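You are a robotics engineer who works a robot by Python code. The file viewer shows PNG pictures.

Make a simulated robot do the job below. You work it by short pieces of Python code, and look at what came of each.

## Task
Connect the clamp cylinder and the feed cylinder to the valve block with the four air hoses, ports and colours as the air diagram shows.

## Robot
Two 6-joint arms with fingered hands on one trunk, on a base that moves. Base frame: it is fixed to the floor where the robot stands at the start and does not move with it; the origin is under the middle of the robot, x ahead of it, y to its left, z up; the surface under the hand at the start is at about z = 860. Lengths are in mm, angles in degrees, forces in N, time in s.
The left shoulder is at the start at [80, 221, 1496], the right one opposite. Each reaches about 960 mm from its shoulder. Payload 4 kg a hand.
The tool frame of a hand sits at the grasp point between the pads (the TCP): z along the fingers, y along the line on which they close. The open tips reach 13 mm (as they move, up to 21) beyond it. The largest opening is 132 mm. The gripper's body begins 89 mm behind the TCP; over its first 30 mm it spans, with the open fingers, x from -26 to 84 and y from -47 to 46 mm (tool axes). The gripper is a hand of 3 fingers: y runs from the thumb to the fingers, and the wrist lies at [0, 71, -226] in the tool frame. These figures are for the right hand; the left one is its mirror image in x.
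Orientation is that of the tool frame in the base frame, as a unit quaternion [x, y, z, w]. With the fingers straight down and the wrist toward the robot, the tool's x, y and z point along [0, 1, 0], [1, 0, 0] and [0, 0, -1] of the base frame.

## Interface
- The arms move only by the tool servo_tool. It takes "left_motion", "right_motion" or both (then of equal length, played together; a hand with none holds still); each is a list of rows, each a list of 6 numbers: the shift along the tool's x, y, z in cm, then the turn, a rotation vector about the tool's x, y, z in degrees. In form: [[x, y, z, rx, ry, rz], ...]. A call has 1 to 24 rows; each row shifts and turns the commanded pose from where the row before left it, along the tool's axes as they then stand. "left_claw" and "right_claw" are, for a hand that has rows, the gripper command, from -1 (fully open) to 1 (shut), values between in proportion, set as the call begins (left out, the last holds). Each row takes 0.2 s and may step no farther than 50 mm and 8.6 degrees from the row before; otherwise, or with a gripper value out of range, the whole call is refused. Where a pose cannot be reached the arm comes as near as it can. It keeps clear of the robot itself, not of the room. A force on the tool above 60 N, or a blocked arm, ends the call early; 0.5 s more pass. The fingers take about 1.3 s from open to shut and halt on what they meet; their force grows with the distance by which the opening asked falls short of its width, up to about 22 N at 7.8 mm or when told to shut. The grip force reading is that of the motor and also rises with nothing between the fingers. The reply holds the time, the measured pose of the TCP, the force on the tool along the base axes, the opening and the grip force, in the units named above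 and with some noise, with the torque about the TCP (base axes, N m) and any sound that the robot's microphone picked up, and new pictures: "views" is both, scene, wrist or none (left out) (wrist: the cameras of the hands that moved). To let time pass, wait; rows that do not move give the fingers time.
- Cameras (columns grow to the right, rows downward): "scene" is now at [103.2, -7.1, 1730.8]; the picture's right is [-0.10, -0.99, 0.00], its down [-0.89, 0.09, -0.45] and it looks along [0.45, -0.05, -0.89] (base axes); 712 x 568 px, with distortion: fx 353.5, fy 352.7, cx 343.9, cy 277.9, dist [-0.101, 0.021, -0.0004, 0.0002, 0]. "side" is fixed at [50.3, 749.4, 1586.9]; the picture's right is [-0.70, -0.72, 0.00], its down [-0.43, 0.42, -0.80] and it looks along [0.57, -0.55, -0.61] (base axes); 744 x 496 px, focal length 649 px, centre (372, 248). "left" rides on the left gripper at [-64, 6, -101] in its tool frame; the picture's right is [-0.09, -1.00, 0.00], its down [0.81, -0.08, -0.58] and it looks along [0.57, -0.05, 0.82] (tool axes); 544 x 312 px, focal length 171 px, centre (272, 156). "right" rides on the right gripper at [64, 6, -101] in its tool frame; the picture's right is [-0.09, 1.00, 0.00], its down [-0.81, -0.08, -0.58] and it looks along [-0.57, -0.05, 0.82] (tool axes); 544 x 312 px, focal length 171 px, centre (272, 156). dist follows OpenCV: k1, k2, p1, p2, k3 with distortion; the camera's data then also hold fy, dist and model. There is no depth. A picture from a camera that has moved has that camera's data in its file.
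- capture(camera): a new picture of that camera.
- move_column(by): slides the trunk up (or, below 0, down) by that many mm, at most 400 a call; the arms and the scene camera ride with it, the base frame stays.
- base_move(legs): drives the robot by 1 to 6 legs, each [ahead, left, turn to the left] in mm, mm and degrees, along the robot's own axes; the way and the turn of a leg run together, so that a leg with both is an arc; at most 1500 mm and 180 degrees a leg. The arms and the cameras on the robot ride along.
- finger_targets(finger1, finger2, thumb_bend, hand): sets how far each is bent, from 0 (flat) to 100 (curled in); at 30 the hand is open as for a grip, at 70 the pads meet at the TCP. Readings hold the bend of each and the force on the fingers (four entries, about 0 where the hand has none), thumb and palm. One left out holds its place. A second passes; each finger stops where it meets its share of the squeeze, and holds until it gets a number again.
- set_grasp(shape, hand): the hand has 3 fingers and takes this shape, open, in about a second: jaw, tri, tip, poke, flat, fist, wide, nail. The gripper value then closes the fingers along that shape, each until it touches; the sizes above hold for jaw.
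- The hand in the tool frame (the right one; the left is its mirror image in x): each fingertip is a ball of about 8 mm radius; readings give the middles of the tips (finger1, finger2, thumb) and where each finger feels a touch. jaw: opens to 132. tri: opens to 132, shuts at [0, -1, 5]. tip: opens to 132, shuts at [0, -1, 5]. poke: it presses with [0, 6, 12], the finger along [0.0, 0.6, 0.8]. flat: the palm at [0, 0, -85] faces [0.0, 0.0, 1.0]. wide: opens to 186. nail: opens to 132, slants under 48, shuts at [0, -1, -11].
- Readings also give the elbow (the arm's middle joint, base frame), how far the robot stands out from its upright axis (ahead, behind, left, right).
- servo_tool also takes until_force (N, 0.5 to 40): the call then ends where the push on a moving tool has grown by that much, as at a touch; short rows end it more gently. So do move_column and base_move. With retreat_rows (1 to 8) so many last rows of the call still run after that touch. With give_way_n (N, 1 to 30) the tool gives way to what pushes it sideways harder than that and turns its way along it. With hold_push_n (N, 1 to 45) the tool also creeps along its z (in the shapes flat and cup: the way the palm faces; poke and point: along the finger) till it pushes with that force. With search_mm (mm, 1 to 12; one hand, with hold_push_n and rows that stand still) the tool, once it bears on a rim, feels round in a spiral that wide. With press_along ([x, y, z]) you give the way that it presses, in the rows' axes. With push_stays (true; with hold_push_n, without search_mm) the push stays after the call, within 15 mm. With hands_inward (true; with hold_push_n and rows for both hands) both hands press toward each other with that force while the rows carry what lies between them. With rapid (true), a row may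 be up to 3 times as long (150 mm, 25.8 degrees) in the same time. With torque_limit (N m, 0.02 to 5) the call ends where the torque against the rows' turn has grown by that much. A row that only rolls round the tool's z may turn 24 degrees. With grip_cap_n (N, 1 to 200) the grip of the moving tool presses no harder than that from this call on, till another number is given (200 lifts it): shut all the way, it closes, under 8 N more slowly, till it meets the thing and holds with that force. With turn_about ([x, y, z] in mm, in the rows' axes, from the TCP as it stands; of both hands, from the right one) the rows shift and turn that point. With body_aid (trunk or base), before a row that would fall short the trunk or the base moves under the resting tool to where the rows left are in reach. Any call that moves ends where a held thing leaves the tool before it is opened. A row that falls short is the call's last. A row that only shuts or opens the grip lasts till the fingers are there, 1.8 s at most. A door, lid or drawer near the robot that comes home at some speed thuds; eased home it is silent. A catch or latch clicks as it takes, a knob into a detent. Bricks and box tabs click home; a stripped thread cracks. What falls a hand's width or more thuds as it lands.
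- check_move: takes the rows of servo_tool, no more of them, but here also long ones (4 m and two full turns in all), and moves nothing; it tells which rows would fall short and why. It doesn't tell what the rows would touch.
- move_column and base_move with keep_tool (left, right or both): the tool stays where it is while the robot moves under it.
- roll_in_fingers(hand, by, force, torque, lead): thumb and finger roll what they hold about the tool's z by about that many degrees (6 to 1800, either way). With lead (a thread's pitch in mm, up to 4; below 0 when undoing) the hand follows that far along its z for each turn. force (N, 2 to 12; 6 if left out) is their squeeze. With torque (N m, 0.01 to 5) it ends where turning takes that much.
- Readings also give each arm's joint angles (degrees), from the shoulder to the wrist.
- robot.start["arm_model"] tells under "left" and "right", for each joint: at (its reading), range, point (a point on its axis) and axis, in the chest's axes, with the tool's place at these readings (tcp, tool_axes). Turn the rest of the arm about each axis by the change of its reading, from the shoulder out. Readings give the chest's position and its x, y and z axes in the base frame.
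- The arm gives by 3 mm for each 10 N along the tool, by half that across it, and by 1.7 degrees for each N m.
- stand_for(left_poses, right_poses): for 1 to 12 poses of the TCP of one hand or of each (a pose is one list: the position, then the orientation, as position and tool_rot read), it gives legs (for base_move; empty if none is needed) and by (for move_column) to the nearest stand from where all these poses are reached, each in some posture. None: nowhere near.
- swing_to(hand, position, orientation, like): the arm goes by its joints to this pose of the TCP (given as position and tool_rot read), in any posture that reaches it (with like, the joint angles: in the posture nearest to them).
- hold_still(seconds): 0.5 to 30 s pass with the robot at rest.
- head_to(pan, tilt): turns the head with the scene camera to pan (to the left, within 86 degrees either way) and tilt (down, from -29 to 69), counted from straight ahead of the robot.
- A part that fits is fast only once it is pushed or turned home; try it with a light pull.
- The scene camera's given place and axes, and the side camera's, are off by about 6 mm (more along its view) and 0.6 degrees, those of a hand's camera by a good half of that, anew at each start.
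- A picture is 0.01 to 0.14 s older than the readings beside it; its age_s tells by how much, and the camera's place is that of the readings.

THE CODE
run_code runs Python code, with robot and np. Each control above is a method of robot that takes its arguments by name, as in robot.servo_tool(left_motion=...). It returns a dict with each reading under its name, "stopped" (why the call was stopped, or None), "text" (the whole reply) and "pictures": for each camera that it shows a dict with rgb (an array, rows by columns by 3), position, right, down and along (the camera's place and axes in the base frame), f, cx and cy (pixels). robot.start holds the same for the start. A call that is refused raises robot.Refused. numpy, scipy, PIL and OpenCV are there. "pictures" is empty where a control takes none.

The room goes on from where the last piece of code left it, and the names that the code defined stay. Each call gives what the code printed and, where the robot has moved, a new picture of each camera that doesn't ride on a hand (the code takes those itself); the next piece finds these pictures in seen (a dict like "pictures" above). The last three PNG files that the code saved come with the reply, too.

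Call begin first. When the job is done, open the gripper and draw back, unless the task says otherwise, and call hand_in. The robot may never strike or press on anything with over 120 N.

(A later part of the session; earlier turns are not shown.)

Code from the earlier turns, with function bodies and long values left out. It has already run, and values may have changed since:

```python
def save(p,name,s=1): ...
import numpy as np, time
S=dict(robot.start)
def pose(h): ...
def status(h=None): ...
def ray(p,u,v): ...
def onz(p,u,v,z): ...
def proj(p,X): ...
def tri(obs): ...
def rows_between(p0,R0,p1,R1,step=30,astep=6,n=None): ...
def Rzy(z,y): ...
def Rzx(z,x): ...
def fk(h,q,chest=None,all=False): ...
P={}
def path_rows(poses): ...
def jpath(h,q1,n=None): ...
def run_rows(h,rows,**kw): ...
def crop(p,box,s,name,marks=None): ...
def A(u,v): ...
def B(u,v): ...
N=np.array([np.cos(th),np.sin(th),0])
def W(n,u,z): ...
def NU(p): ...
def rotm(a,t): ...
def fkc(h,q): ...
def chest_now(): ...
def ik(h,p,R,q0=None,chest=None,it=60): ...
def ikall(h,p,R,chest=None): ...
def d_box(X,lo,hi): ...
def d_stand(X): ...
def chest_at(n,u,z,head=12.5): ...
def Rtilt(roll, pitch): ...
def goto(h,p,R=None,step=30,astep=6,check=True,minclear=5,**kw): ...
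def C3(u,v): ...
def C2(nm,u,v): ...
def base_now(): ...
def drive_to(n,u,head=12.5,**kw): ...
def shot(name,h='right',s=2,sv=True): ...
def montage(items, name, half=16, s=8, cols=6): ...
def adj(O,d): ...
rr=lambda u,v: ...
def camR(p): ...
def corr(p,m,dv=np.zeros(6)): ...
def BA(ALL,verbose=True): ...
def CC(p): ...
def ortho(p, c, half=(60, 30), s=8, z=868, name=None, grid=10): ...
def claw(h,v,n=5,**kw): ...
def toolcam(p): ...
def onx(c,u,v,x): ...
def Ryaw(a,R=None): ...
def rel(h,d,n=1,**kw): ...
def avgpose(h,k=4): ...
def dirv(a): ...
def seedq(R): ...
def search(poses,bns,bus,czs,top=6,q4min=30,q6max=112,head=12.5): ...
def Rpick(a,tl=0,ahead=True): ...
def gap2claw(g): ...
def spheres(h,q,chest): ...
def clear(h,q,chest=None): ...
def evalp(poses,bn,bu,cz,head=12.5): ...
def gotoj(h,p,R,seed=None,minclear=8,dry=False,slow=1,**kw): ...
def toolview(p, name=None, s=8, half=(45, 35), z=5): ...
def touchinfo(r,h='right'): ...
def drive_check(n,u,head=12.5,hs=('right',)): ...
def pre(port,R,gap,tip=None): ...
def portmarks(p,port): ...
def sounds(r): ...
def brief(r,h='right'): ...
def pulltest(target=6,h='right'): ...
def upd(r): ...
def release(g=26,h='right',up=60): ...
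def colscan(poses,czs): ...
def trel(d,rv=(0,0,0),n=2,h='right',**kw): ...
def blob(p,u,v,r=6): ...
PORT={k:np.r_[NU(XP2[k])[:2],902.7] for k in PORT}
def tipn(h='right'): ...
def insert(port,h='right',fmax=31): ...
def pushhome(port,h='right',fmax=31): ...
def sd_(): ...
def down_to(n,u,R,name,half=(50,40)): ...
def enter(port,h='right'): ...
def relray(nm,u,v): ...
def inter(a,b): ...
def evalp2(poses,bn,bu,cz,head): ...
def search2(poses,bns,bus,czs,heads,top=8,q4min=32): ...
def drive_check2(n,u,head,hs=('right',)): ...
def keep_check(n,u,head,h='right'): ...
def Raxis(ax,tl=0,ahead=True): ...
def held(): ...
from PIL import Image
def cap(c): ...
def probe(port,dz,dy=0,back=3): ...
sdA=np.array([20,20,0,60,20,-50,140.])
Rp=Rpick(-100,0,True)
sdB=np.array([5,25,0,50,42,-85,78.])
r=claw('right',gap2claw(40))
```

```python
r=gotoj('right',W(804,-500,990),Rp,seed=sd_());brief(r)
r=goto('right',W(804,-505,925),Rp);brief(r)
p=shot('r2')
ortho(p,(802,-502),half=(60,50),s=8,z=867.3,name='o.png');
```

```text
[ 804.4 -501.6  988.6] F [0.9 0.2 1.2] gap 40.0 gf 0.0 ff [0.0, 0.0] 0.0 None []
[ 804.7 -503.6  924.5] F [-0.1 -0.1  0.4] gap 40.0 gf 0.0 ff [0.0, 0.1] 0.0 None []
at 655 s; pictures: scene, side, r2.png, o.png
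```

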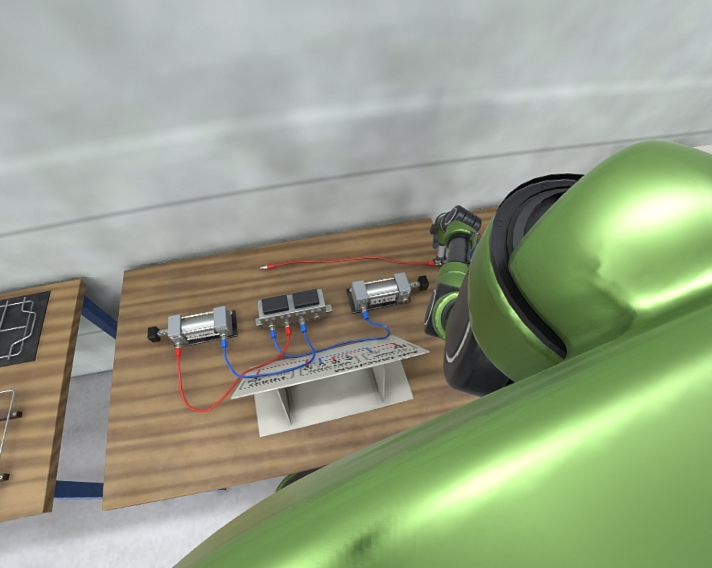

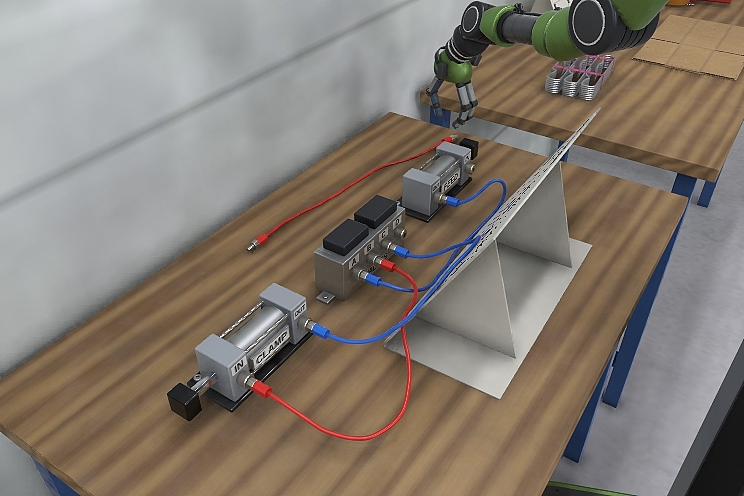

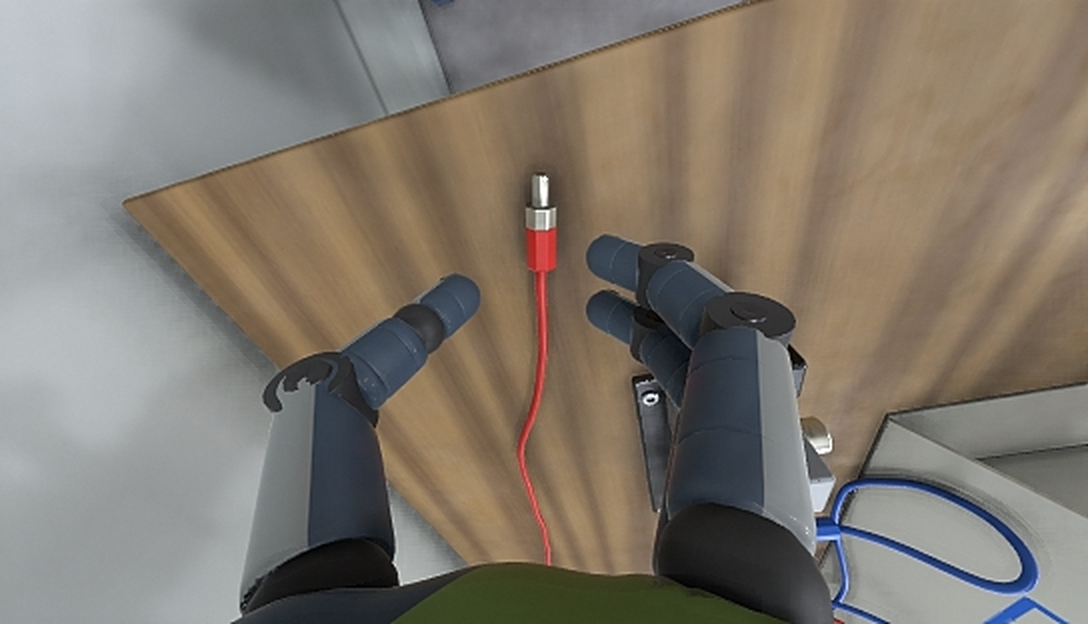

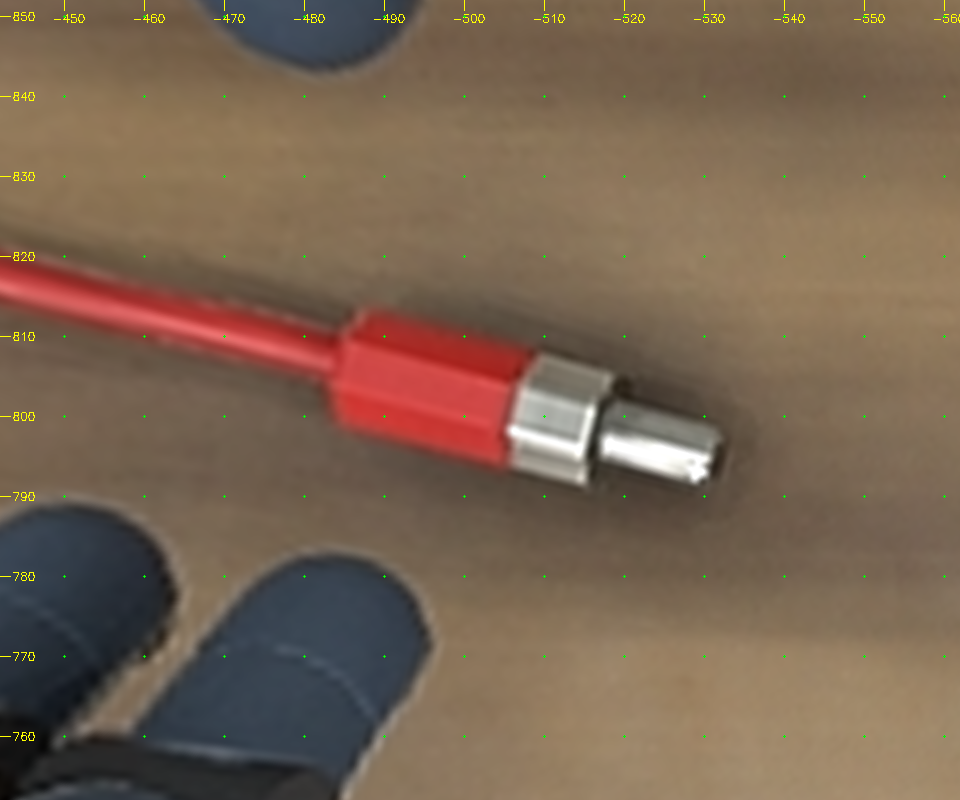

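```python
Rp=Rpick(-104.4,1,True)
r=claw('right',gap2claw(28));brief(r)
r=goto('right',W(805,-497.9,900),Rp,step=10,minclear=2);brief(r)
down_to(805,-497.9,Rp,'r3');print(S['right_joint angles'],S['right_fingertips'],S['right_finger forces'])
```

```text
[ 804.7 -503.4  924.9] F [ 1.5  0.1 -0.9] gap 27.7 gf 0.1 ff [0.0, 0.0] 0.0 None []
[ 805.6 -496.8  901.7] F [ 0.3 -0.9 -0.6] gap 27.7 gf 0.1 ff [0.0, 0.0] 0.0 None []
[ 804.2 -498.7  875.4] F [-0.4 -0.5 -0.5] gap 27.9 gf 0.1 ff [0.1, 0.0] 0.0 stopped in row 9 (right hand): the force on the tool changed by as muc []
[51.8, 27.3, 0.0, 39.4, 21.9, -28.5, 148.6] [[11.6, 21.4, 4.9], [-12.3, 22.0, 5.6], [0.3, -23.1, 3.5]] [0.0, 0.1, 0.1, 0.1, 0.0, 0.0]
at 662 s; pictures: scene, side, a.png
```

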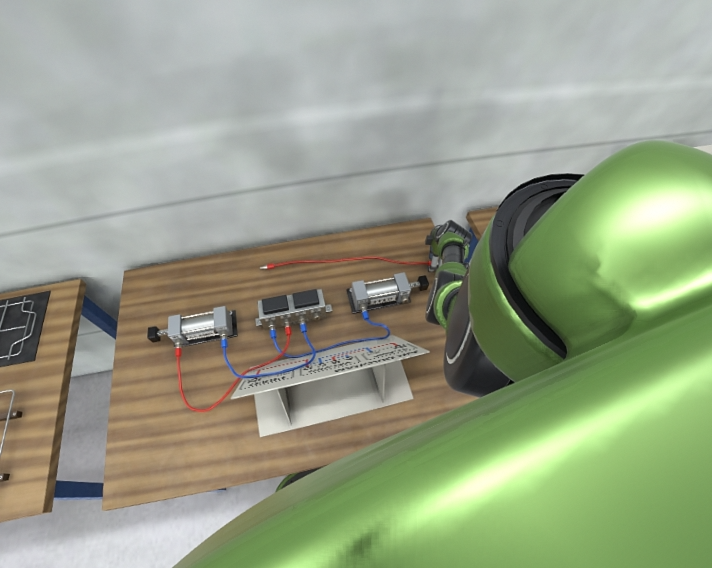

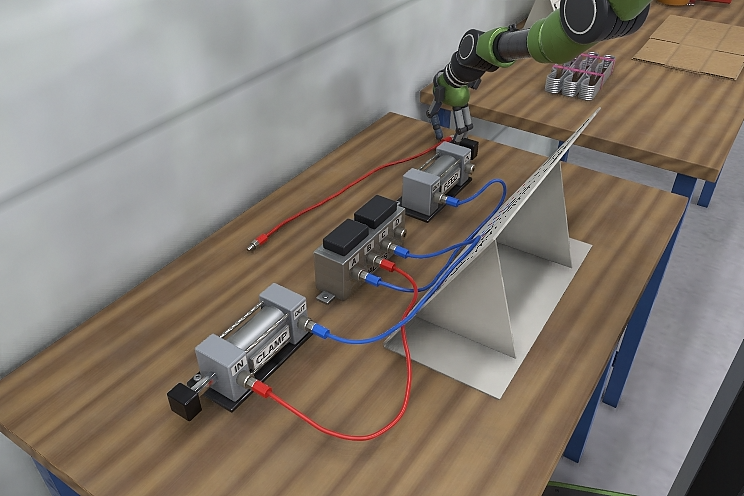

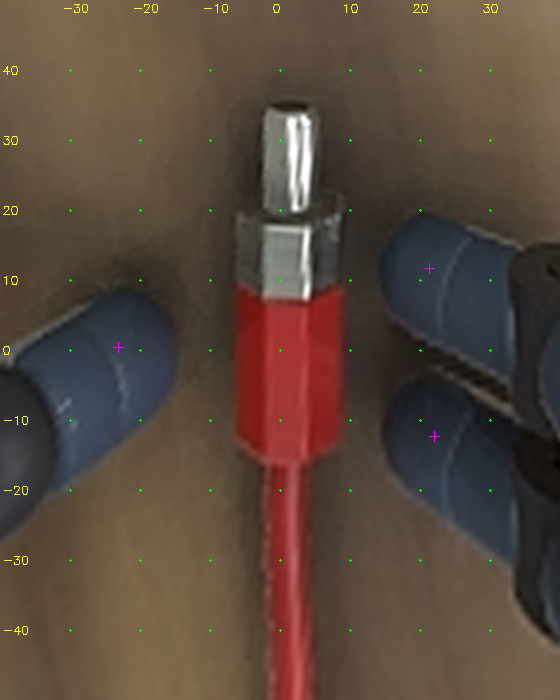

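```python
r=trel([1.2,0,0]);brief(r)
for i in range(6):
    r=rel('right',[0,0,-0.8],n=3);brief(r);print(S['right_finger forces'])
    if S['right_contact_force'][2]>1.8: break
p=shot('r4',sv=False);toolview(p,'a.png',z=NU(S['right_position'])[2]-867.3,half=(50,40),s=7);
```

```text
[ 804.9 -498.9  875.7] F [-0.3 -0.4 -0.9] gap 27.8 gf 0.1 ff [0.0, 0.0] 0.0 None []
[ 804.9 -498.6  875.2] F [-0.3 -1.3  0.6] gap 27.9 gf 0.0 ff [0.0, 0.9] 0.0 None []
[0.0, 0.9, 0.1, 0.0, 0.0, 0.0]
[ 804.6 -499.   875.3] F [-1.7 -1.2  2. ] gap 27.9 gf 0.0 ff [0.8, 2.8] 0.0 None []
[0.8, 2.8, 0.1, 0.1, 0.0, 0.1]
at 664 s; pictures: scene, side, a.png
```

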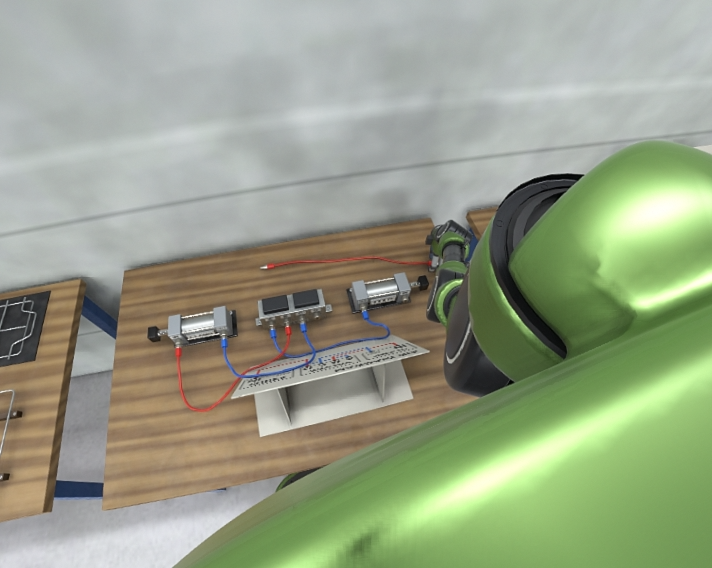

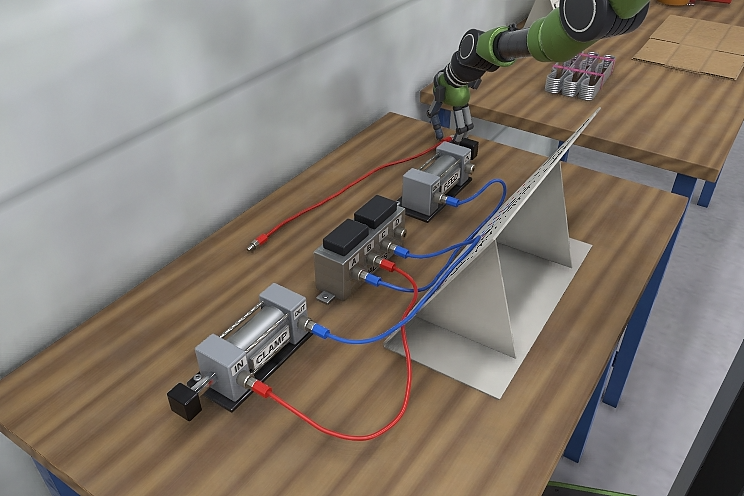

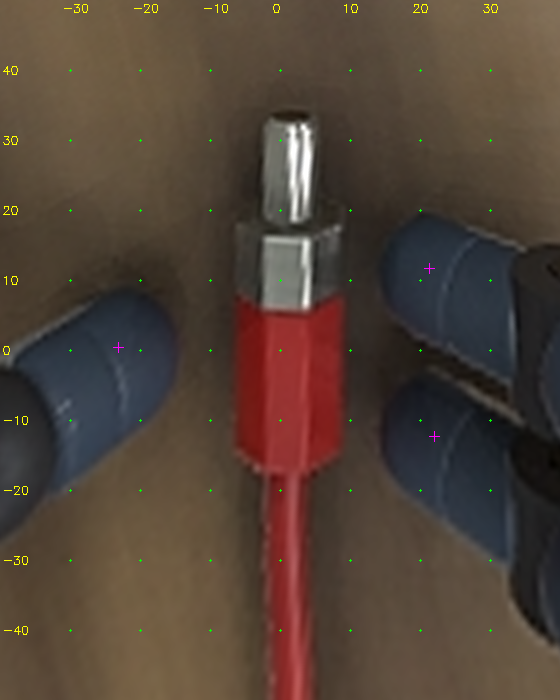

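```python
r=claw('right',1,n=7);brief(r);print(S['right_fingertips'],S.get('right_touch'))
r=rel('right',[0,0,12],n=6);brief(r);print(S['right_fingertips'],S.get('right_touch'))
p=shot('r5',sv=False);toolview(p,'a.png',z=7,half=(50,30),s=9);
```

```text
[ 803.3 -498.7  874.4] F [-0.7  0.2  2.5] gap 13.7 gf 22.0 ff [11.7, 11.9] 20.4 None []
[[11.8, 13.2, 4.9], [-11.6, 13.8, 4.6], [-0.5, -11.4, 2.7]] [[11.3, 9.7, 5.3], [-11.5, 9.7, 6.2], [0.1, -6.7, 2.4]]
[ 804.  -499.3  883.5] F [-0.3  0.3  0.5] gap 13.7 gf 22.3 ff [10.1, 10.0] 20.4 None []
[[11.8, 13.2, 4.9], [-11.6, 13.8, 4.6], [-0.6, -12.1, 2.3]] [[11.1, 8.2, 4.3], [-11.9, 9.5, 4.5], [-0.3, -6.0, 3.1]]
at 669 s; pictures: scene, side, a.png
```

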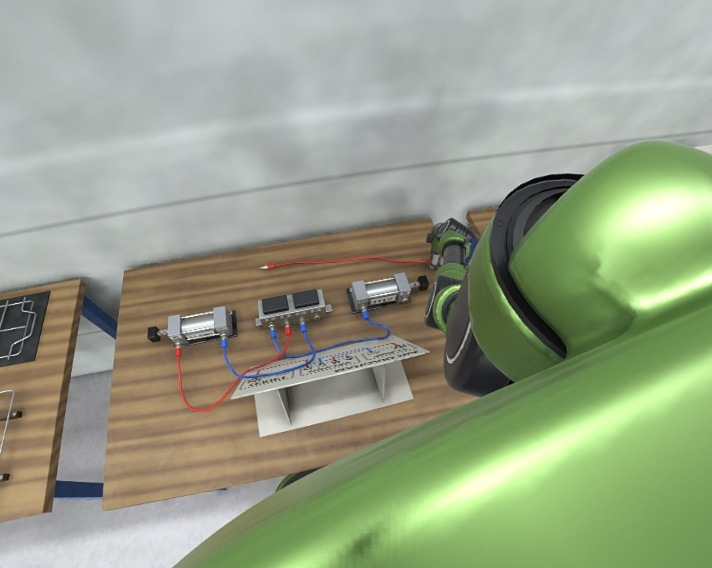

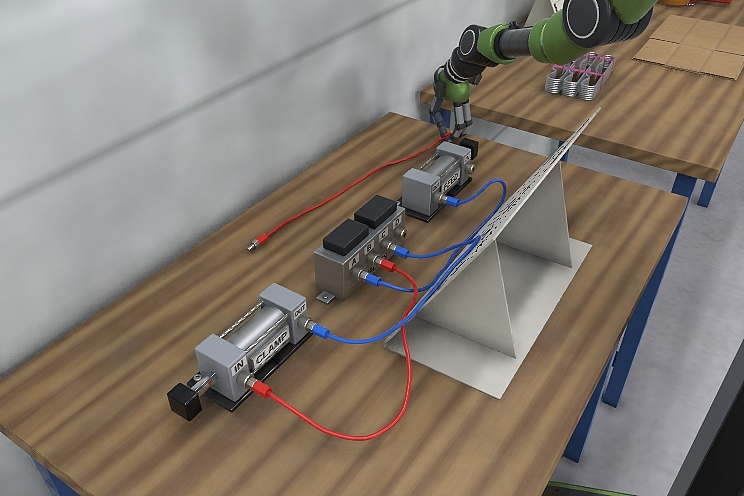

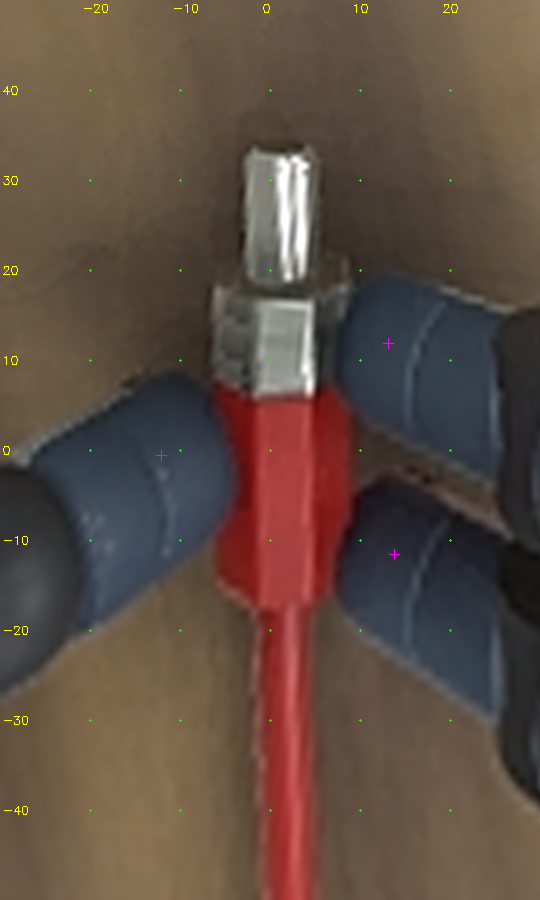

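```python
r=goto('right',W(803,-497,940),Rpick(-100,1,True),step=10,astep=2);brief(r);held()
r=goto('right',W(770,-465,1030),Rpick(-70,1,True),step=10,astep=2.5);brief(r);held()
r=goto('right',W(745,-450,1060),Rpick(-55,1,True),step=10,astep=2.5);brief(r);held()
print(S.get('right_touch'))
for b in [(60,-160,12.5),(50,-160,20),(50,-150,12.5)]: print(b,keep_check(*b))
p=shot('r6')
```

```text
[ 802.4 -497.4  941.6] F [-0.3  0.5 -0.7] gap 13.6 gf 22.1 ff [10.3, 9.9] 20.0 None []
[ 768.6 -465.4 1030.6] F [-0.4 -0.2 -0.3] gap 12.8 gf 22.2 ff [10.4, 9.3] 19.6 None []
[ 745.3 -450.6 1059.7] F [ 0.6  0.2 -0.7] gap 12.6 gf 22.0 ff [10.4, 9.3] 19.6 None []
[[11.0, 8.0, 4.0], [-12.2, 8.2, 3.9], [0.1, -6.5, 3.6]]
(60, -160, 12.5) (((24, 'stand', 'elbow'), 0, [56.0, 15.0, 90.0, 38.0, -88.0, 115.0]), 0, 68.0)
(50, -160, 20) (((24, 'stand', 'elbow'), 0, [56.0, 15.0, 90.0, 38.0, -88.0, 115.0]), 0, 72.0)
(50, -150, 12.5) (((24, 'stand', 'elbow'), 0, [56.0, 15.0, 90.0, 38.0, -88.0, 115.0]), 0, 64.0)
at 675 s; pictures: scene, side, r6.png
```

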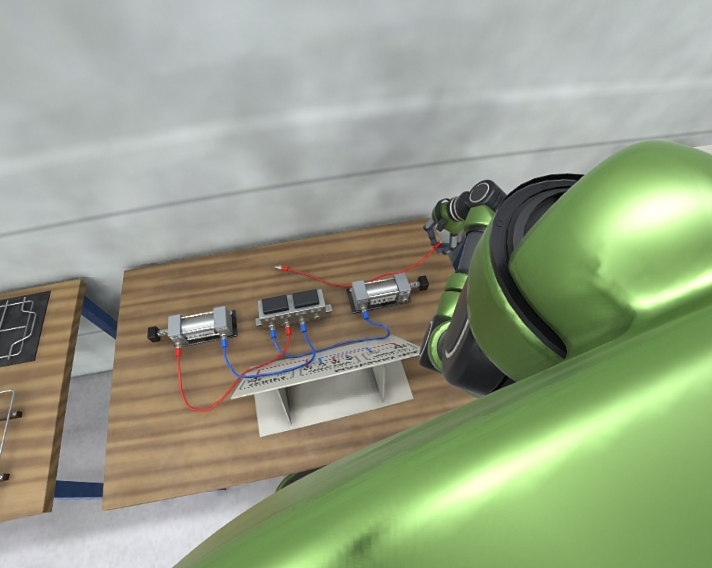

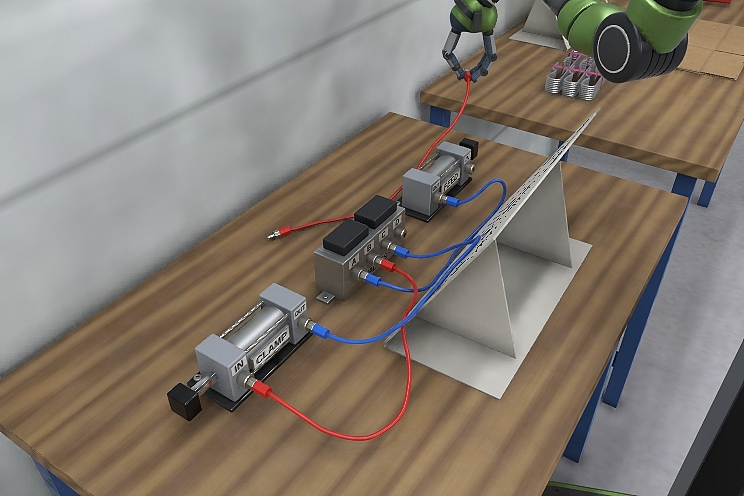

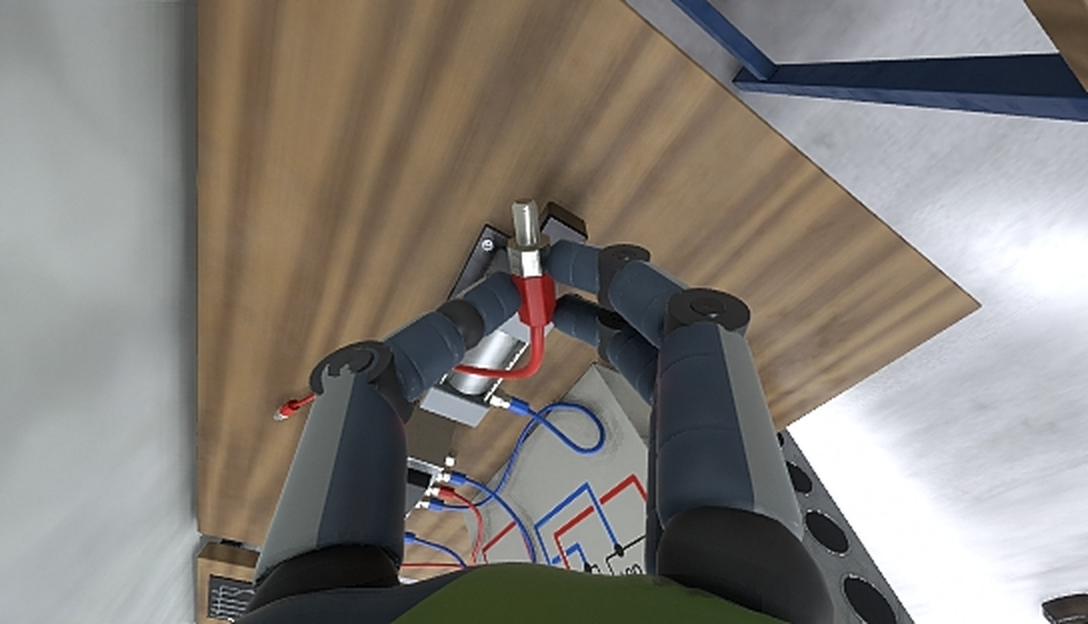

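```python
a=toolview(P['r5'],None,z=6.5,half=(45,25),s=10);b=toolview(P['r6'],None,z=6.5,half=(45,25),s=10)
Image.fromarray(np.hstack([a,b])).save('tv.png');print(P['r5']['tips'],P['r6']['tips'])
```

```text
[[11.8, 13.2, 4.9], [-11.6, 13.8, 4.6], [-0.6, -12.1, 2.3]] [[11.9, 13.4, 4.1], [-11.7, 13.8, 4.3], [-0.6, -12.1, 2.3]]
at 675 s; pictures: tv.png
```

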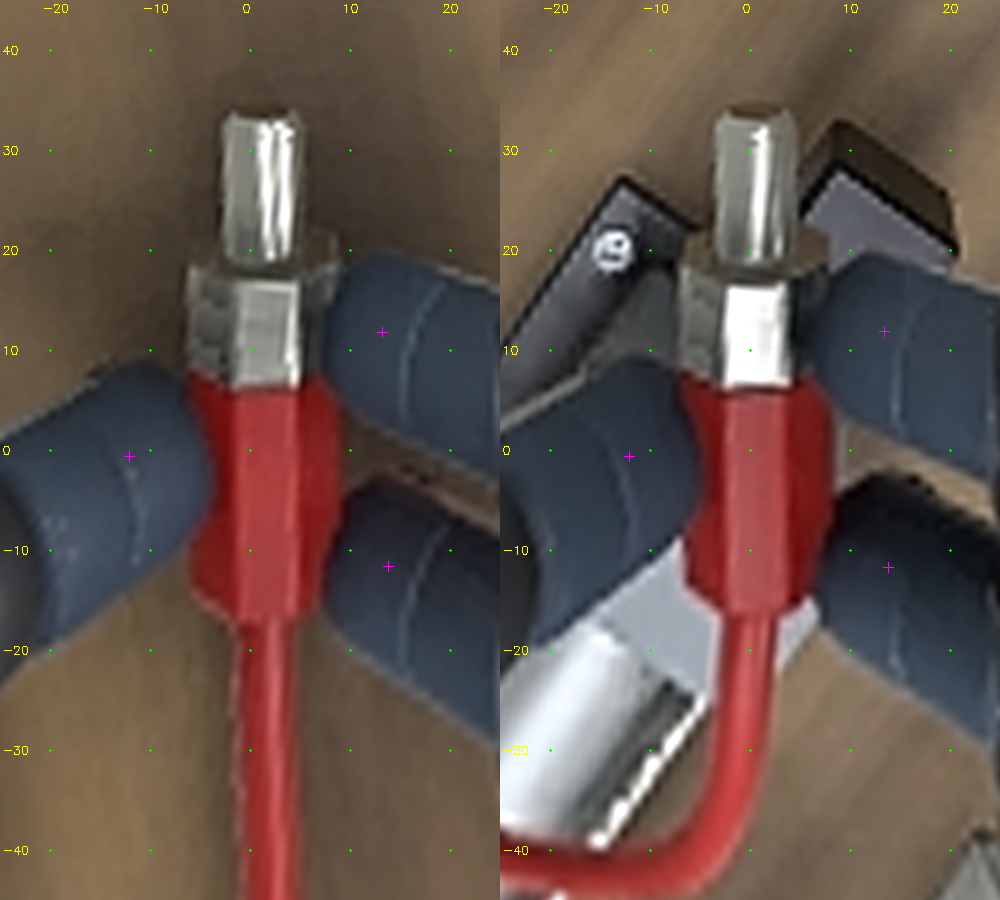

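```python
r=drive_to(60,-155,34.4,keep_tool='right');brief(r);held()
print(keep_check(60,-155,17))
p=shot('r7',sv=False)
a=toolview(P['r6'],None,z=6.5,half=(45,25),s=10);b=toolview(P['r7'],None,z=6.5,half=(45,25),s=10)
Image.fromarray(np.hstack([a,b])).save('tv.png')
TIP=np.array([33.5,0.6,7]);RF=Rpick(0,2,True)
for pz in [pre('fIN',RF,8)+[0,0,150],pre('fIN',RF,8)+[0,0,25],pre('fIN',RF,-15)]:
    q,e=ik('right',pz,RF,sdB);print(q.round(),round(e,1),clear('right',q))
```

```text
base [  54.9 -156. ] 34.3 None
[ 745.3 -449.6 1059.9] F [ 0.6  0.3 -0.4] gap 12.6 gf 22.1 ff [10.4, 9.3] 19.7 None []
(((76, 'stand', 'elbow'), 0, [41.0, 19.0, 83.0, 33.0, -78.0, 126.0]), 0, 71.0)
[  35.    9.    0.   98.   44. -111.   91.] 0.0 (64, 'stand', 'fore')
[ 35.   9.   0.  77.  41. -96.  77.] 0.0 (39, 'stand', 'fore')
[ 35.  13.   0.  66.  41. -91.  74.] 0.0 (16, 'feed', 'finger')
at 679 s; pictures: scene, side, tv.png
```

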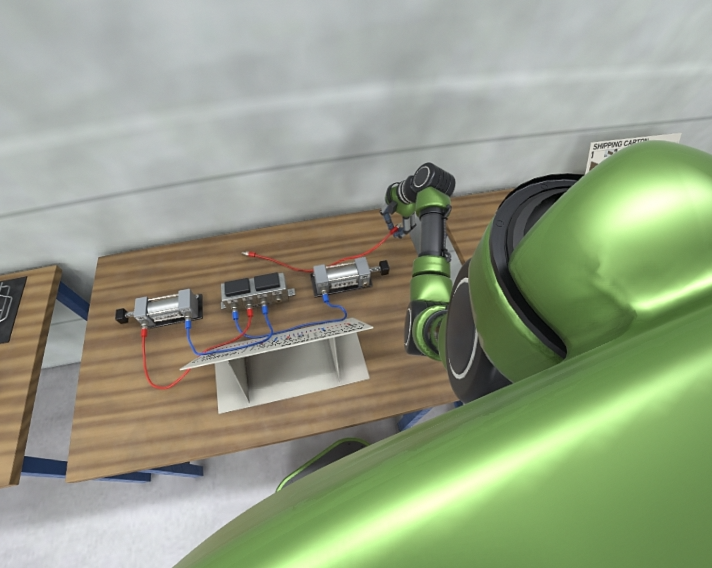

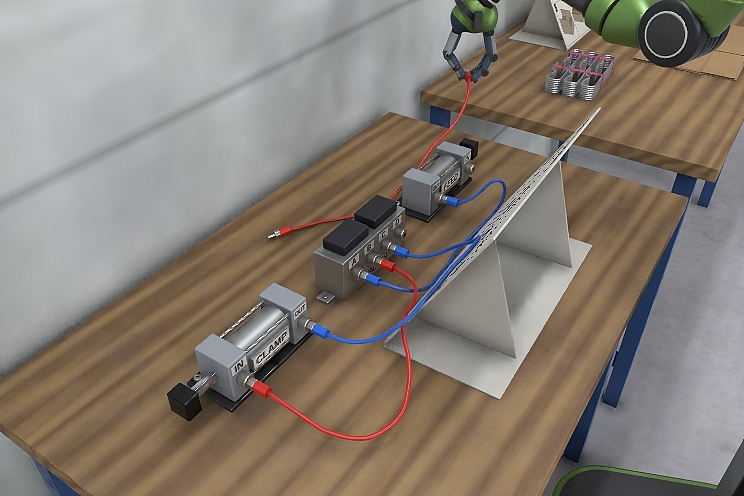

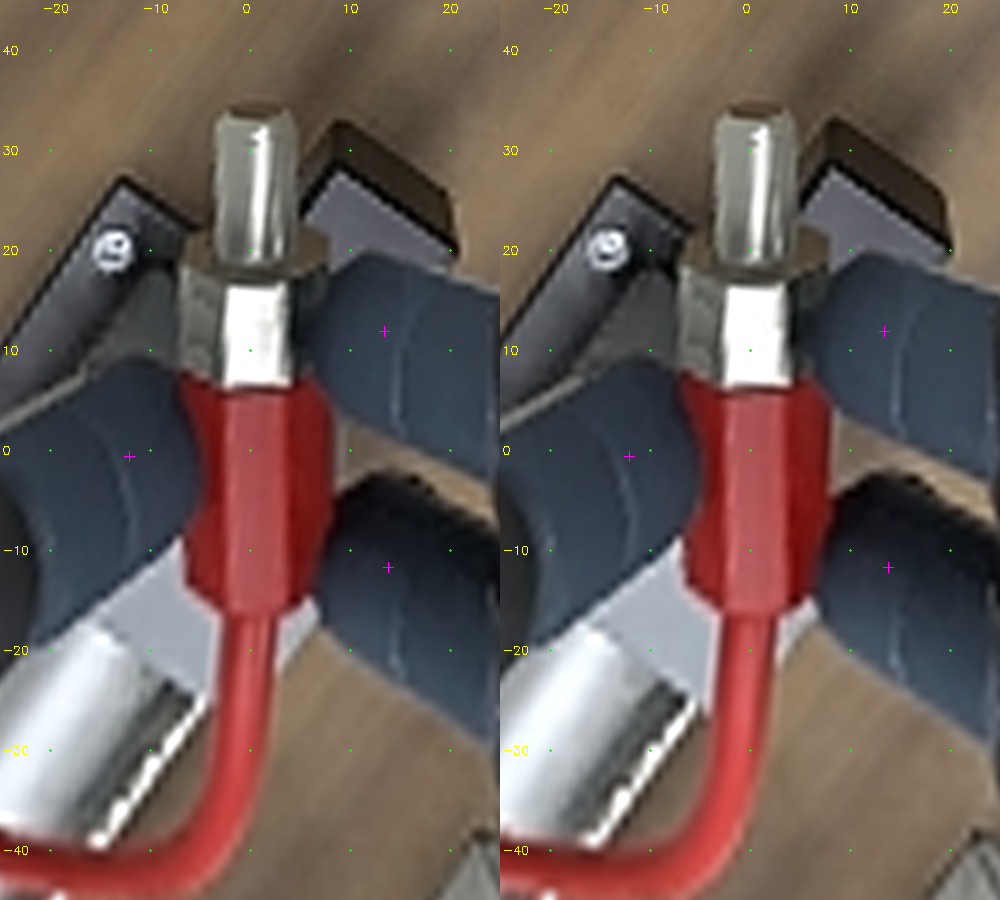

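```python
r=goto('right',W(700,-400,1085),Rpick(-35,1,True),step=8,astep=2);brief(r);held()
r=goto('right',W(640,-375,1060),Rpick(-12,2,True),step=8,astep=2);brief(r);held()
r=goto('right',W(620,-360,1000),RF,step=8,astep=2);brief(r);held()
p=shot('r8')
pd=cap('side');crop(pd,(250,60,560,300),4,'side_c.png')
```

```text
[ 699.  -399.8 1087. ] F [-0.1  0.6  0. ] gap 12.6 gf 21.7 ff [10.4, 9.1] 19.8 None []
[ 639.7 -374.9 1058.2] F [ 0.6  0.5 -0.3] gap 13.4 gf 21.9 ff [10.1, 9.7] 19.9 None []
[ 618.4 -358.9 1000.9] F [ 0.2 -0.1 -0.6] gap 13.5 gf 22.5 ff [10.3, 9.8] 19.9 None []
at 688 s; pictures: scene, side, r8.png, side_c.png
```

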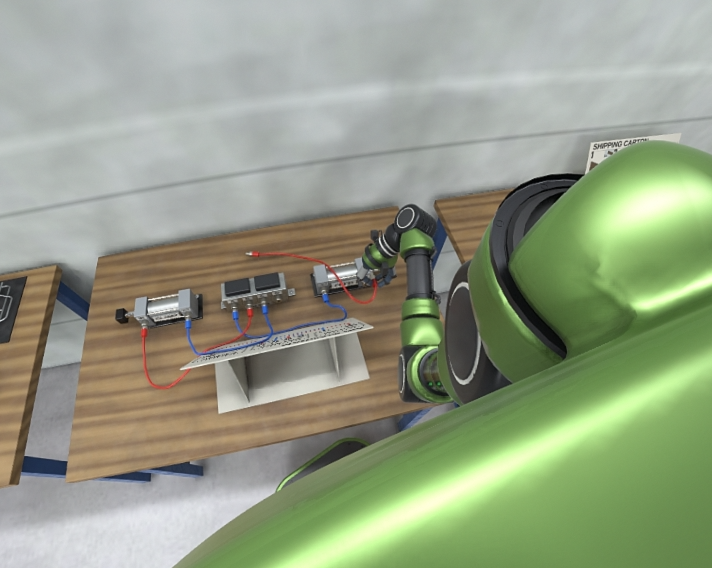

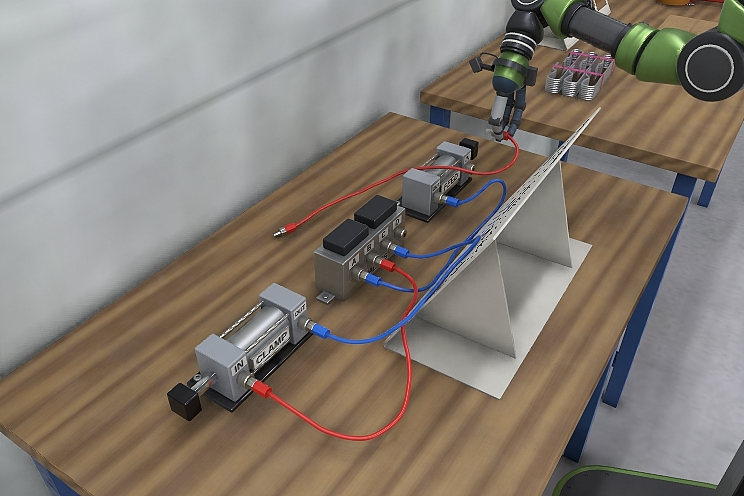

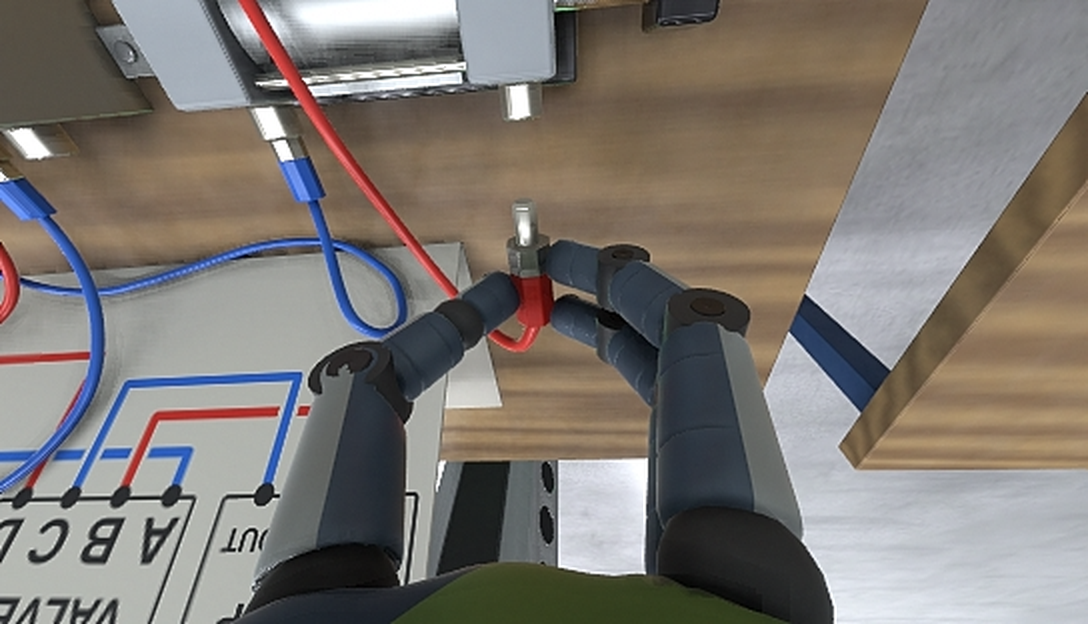

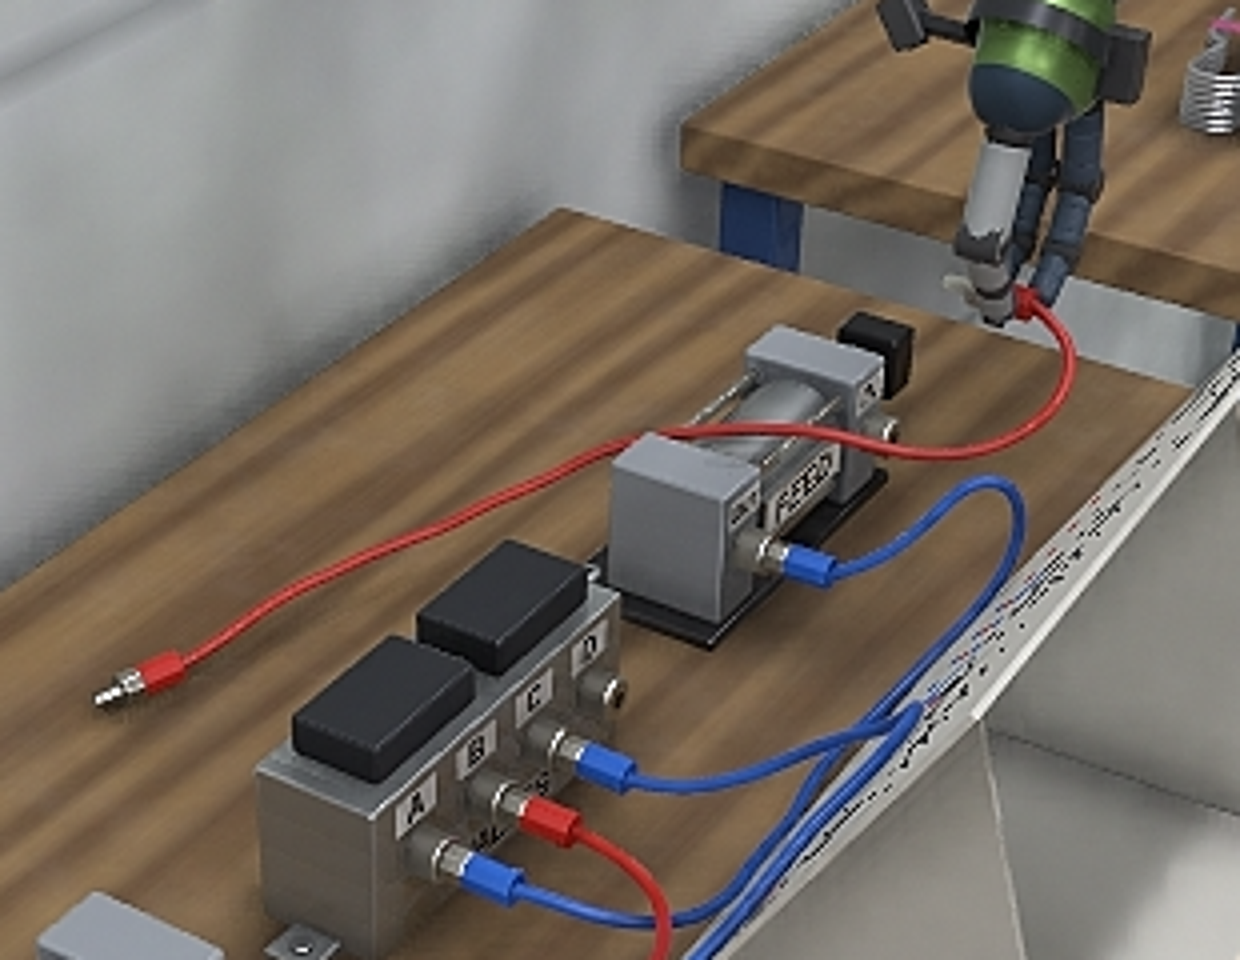

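```python
TIP=np.array([33.6,0.9,7.3])
r=goto('right',pre('fIN',RF,10)+[0,0,25],RF,step=8,minclear=3);brief(r);held()
r=goto('right',pre('fIN',RF,6),RF,step=5,minclear=0,until_force=5);brief(r);held()
p=shot('r9')
toolview(p,'tv.png',z=7.3,half=(55,25),s=10)
pp,R=pose('right');print('port in tool',R.inv().apply(W(*PORT['fIN'])-pp))
pd=cap('side');crop(pd,(440,130,530,210),12,'side_c.png')
```

```text
[ 627.8 -354.7  935.8] F [-1.2 -1.  -0.2] gap 13.4 gf 22.0 ff [10.2, 9.9] 20.0 None []
[ 627.8 -354.2  910.6] F [ 0.7  0.2 -0.4] gap 12.7 gf 21.4 ff [10.0, 9.4] 19.3 None []
port in tool [41.9  1.   6.6]
at 693 s; pictures: scene, side, r9.png, tv.png, side_c.png
```

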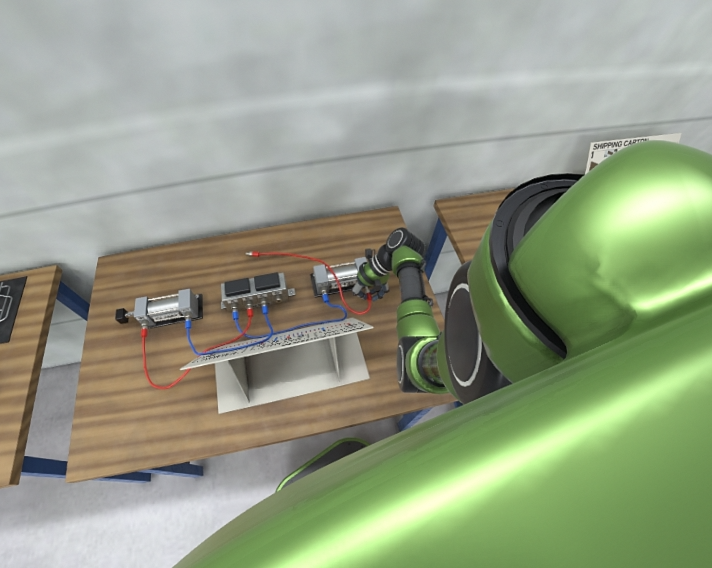

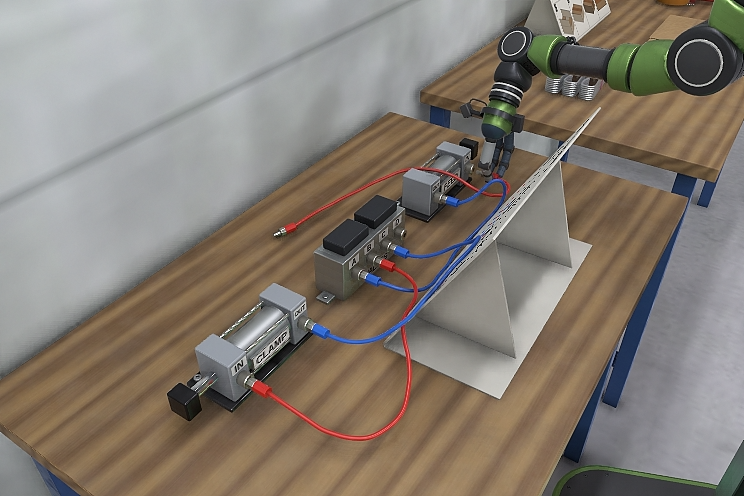

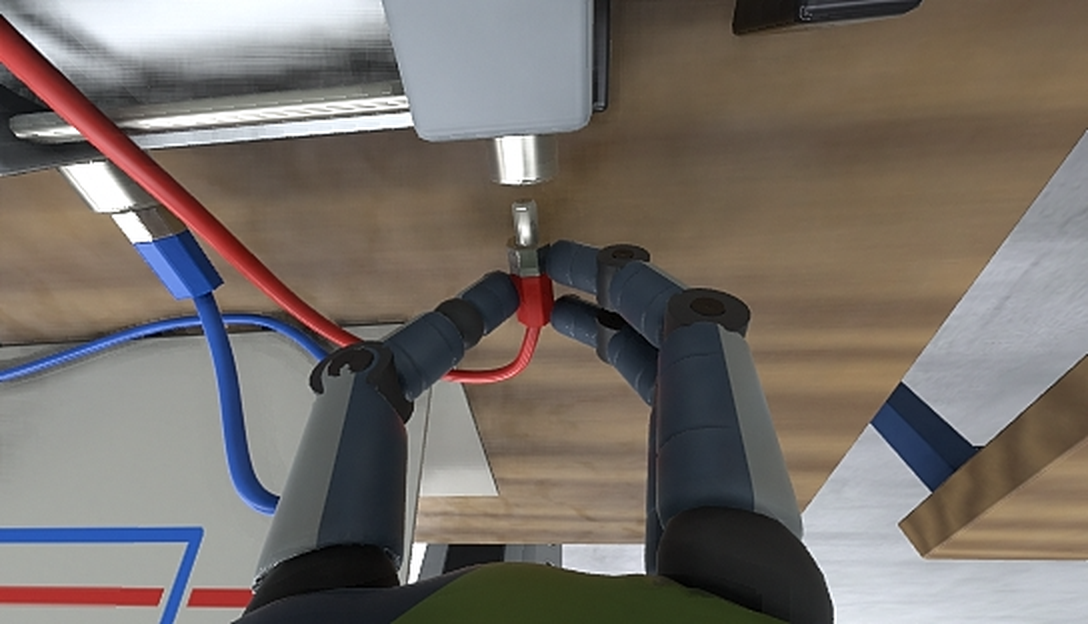

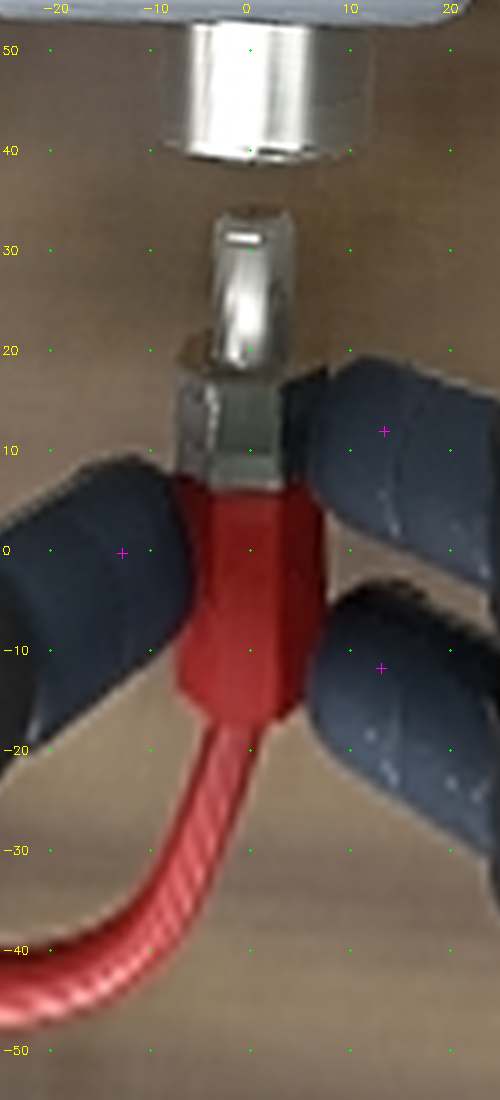

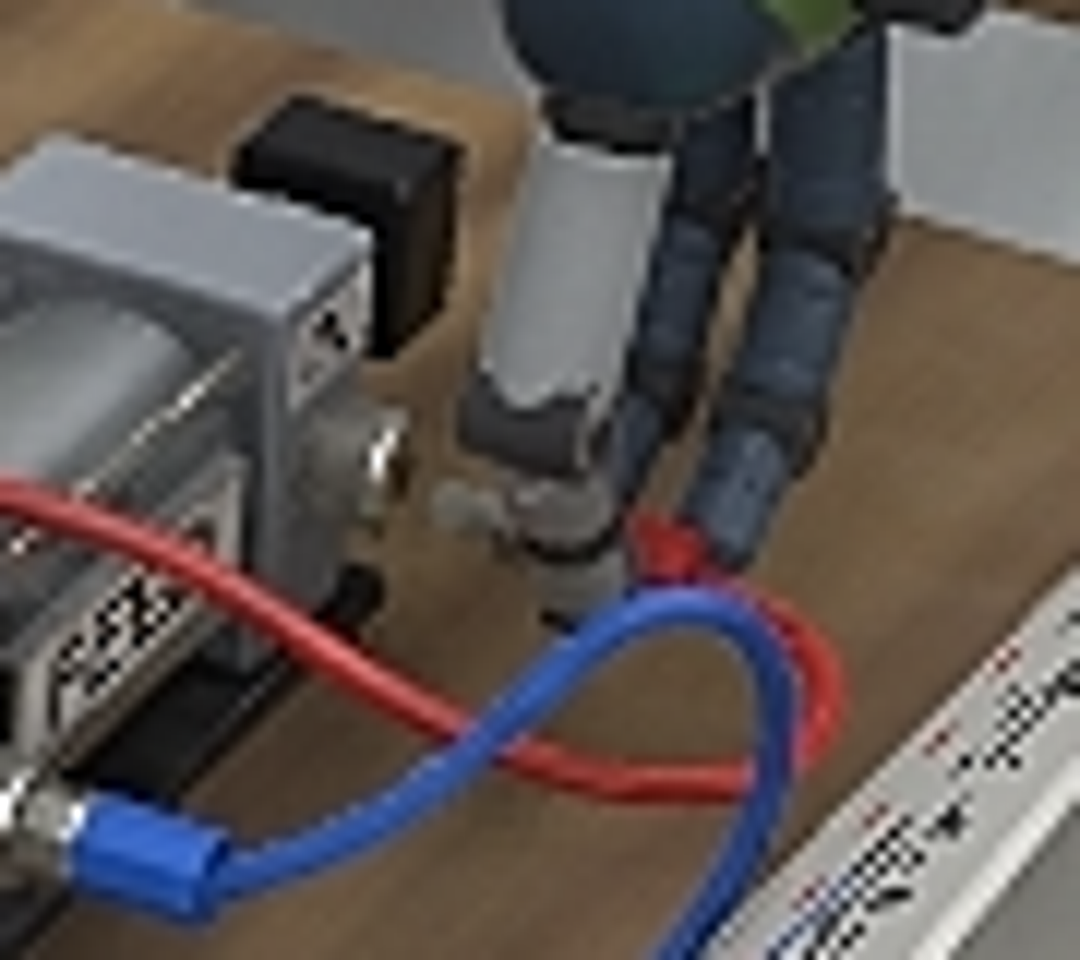

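```python
TIP=np.array([33.6,0.35,8.2])
r=trel([0,1.25,-1.5]);brief(r)
g=PORT['fIN'][0]-tipn()[0]
r=rel('right',(g+8)*N,n=int((g+8)*1.3),until_force=4);brief(r)
print('tip',tipn().round(1),'depth',tipn()[0]-PORT['fIN'][0])
p=shot('r10',sv=False)
toolview(p,'tv.png',z=8,half=(55,25),s=10);
```

```text
[ 628.8 -355.   910.6] F [-0.1  0.1  0.2] gap 12.7 gf 22.5 ff [10.1, 9.4] 19.4 None []
[ 639.4 -354.7  910.7] F [-2.3  1.1  0.8] gap 12.0 gf 22.3 ff [10.2, 9.1] 19.7 stopped in row 18 (right hand): the force on the tool changed by as mu []
tip [ 673.  -354.6  902.5] depth 3.91048367656731
at 698 s; pictures: scene, side, tv.png
```

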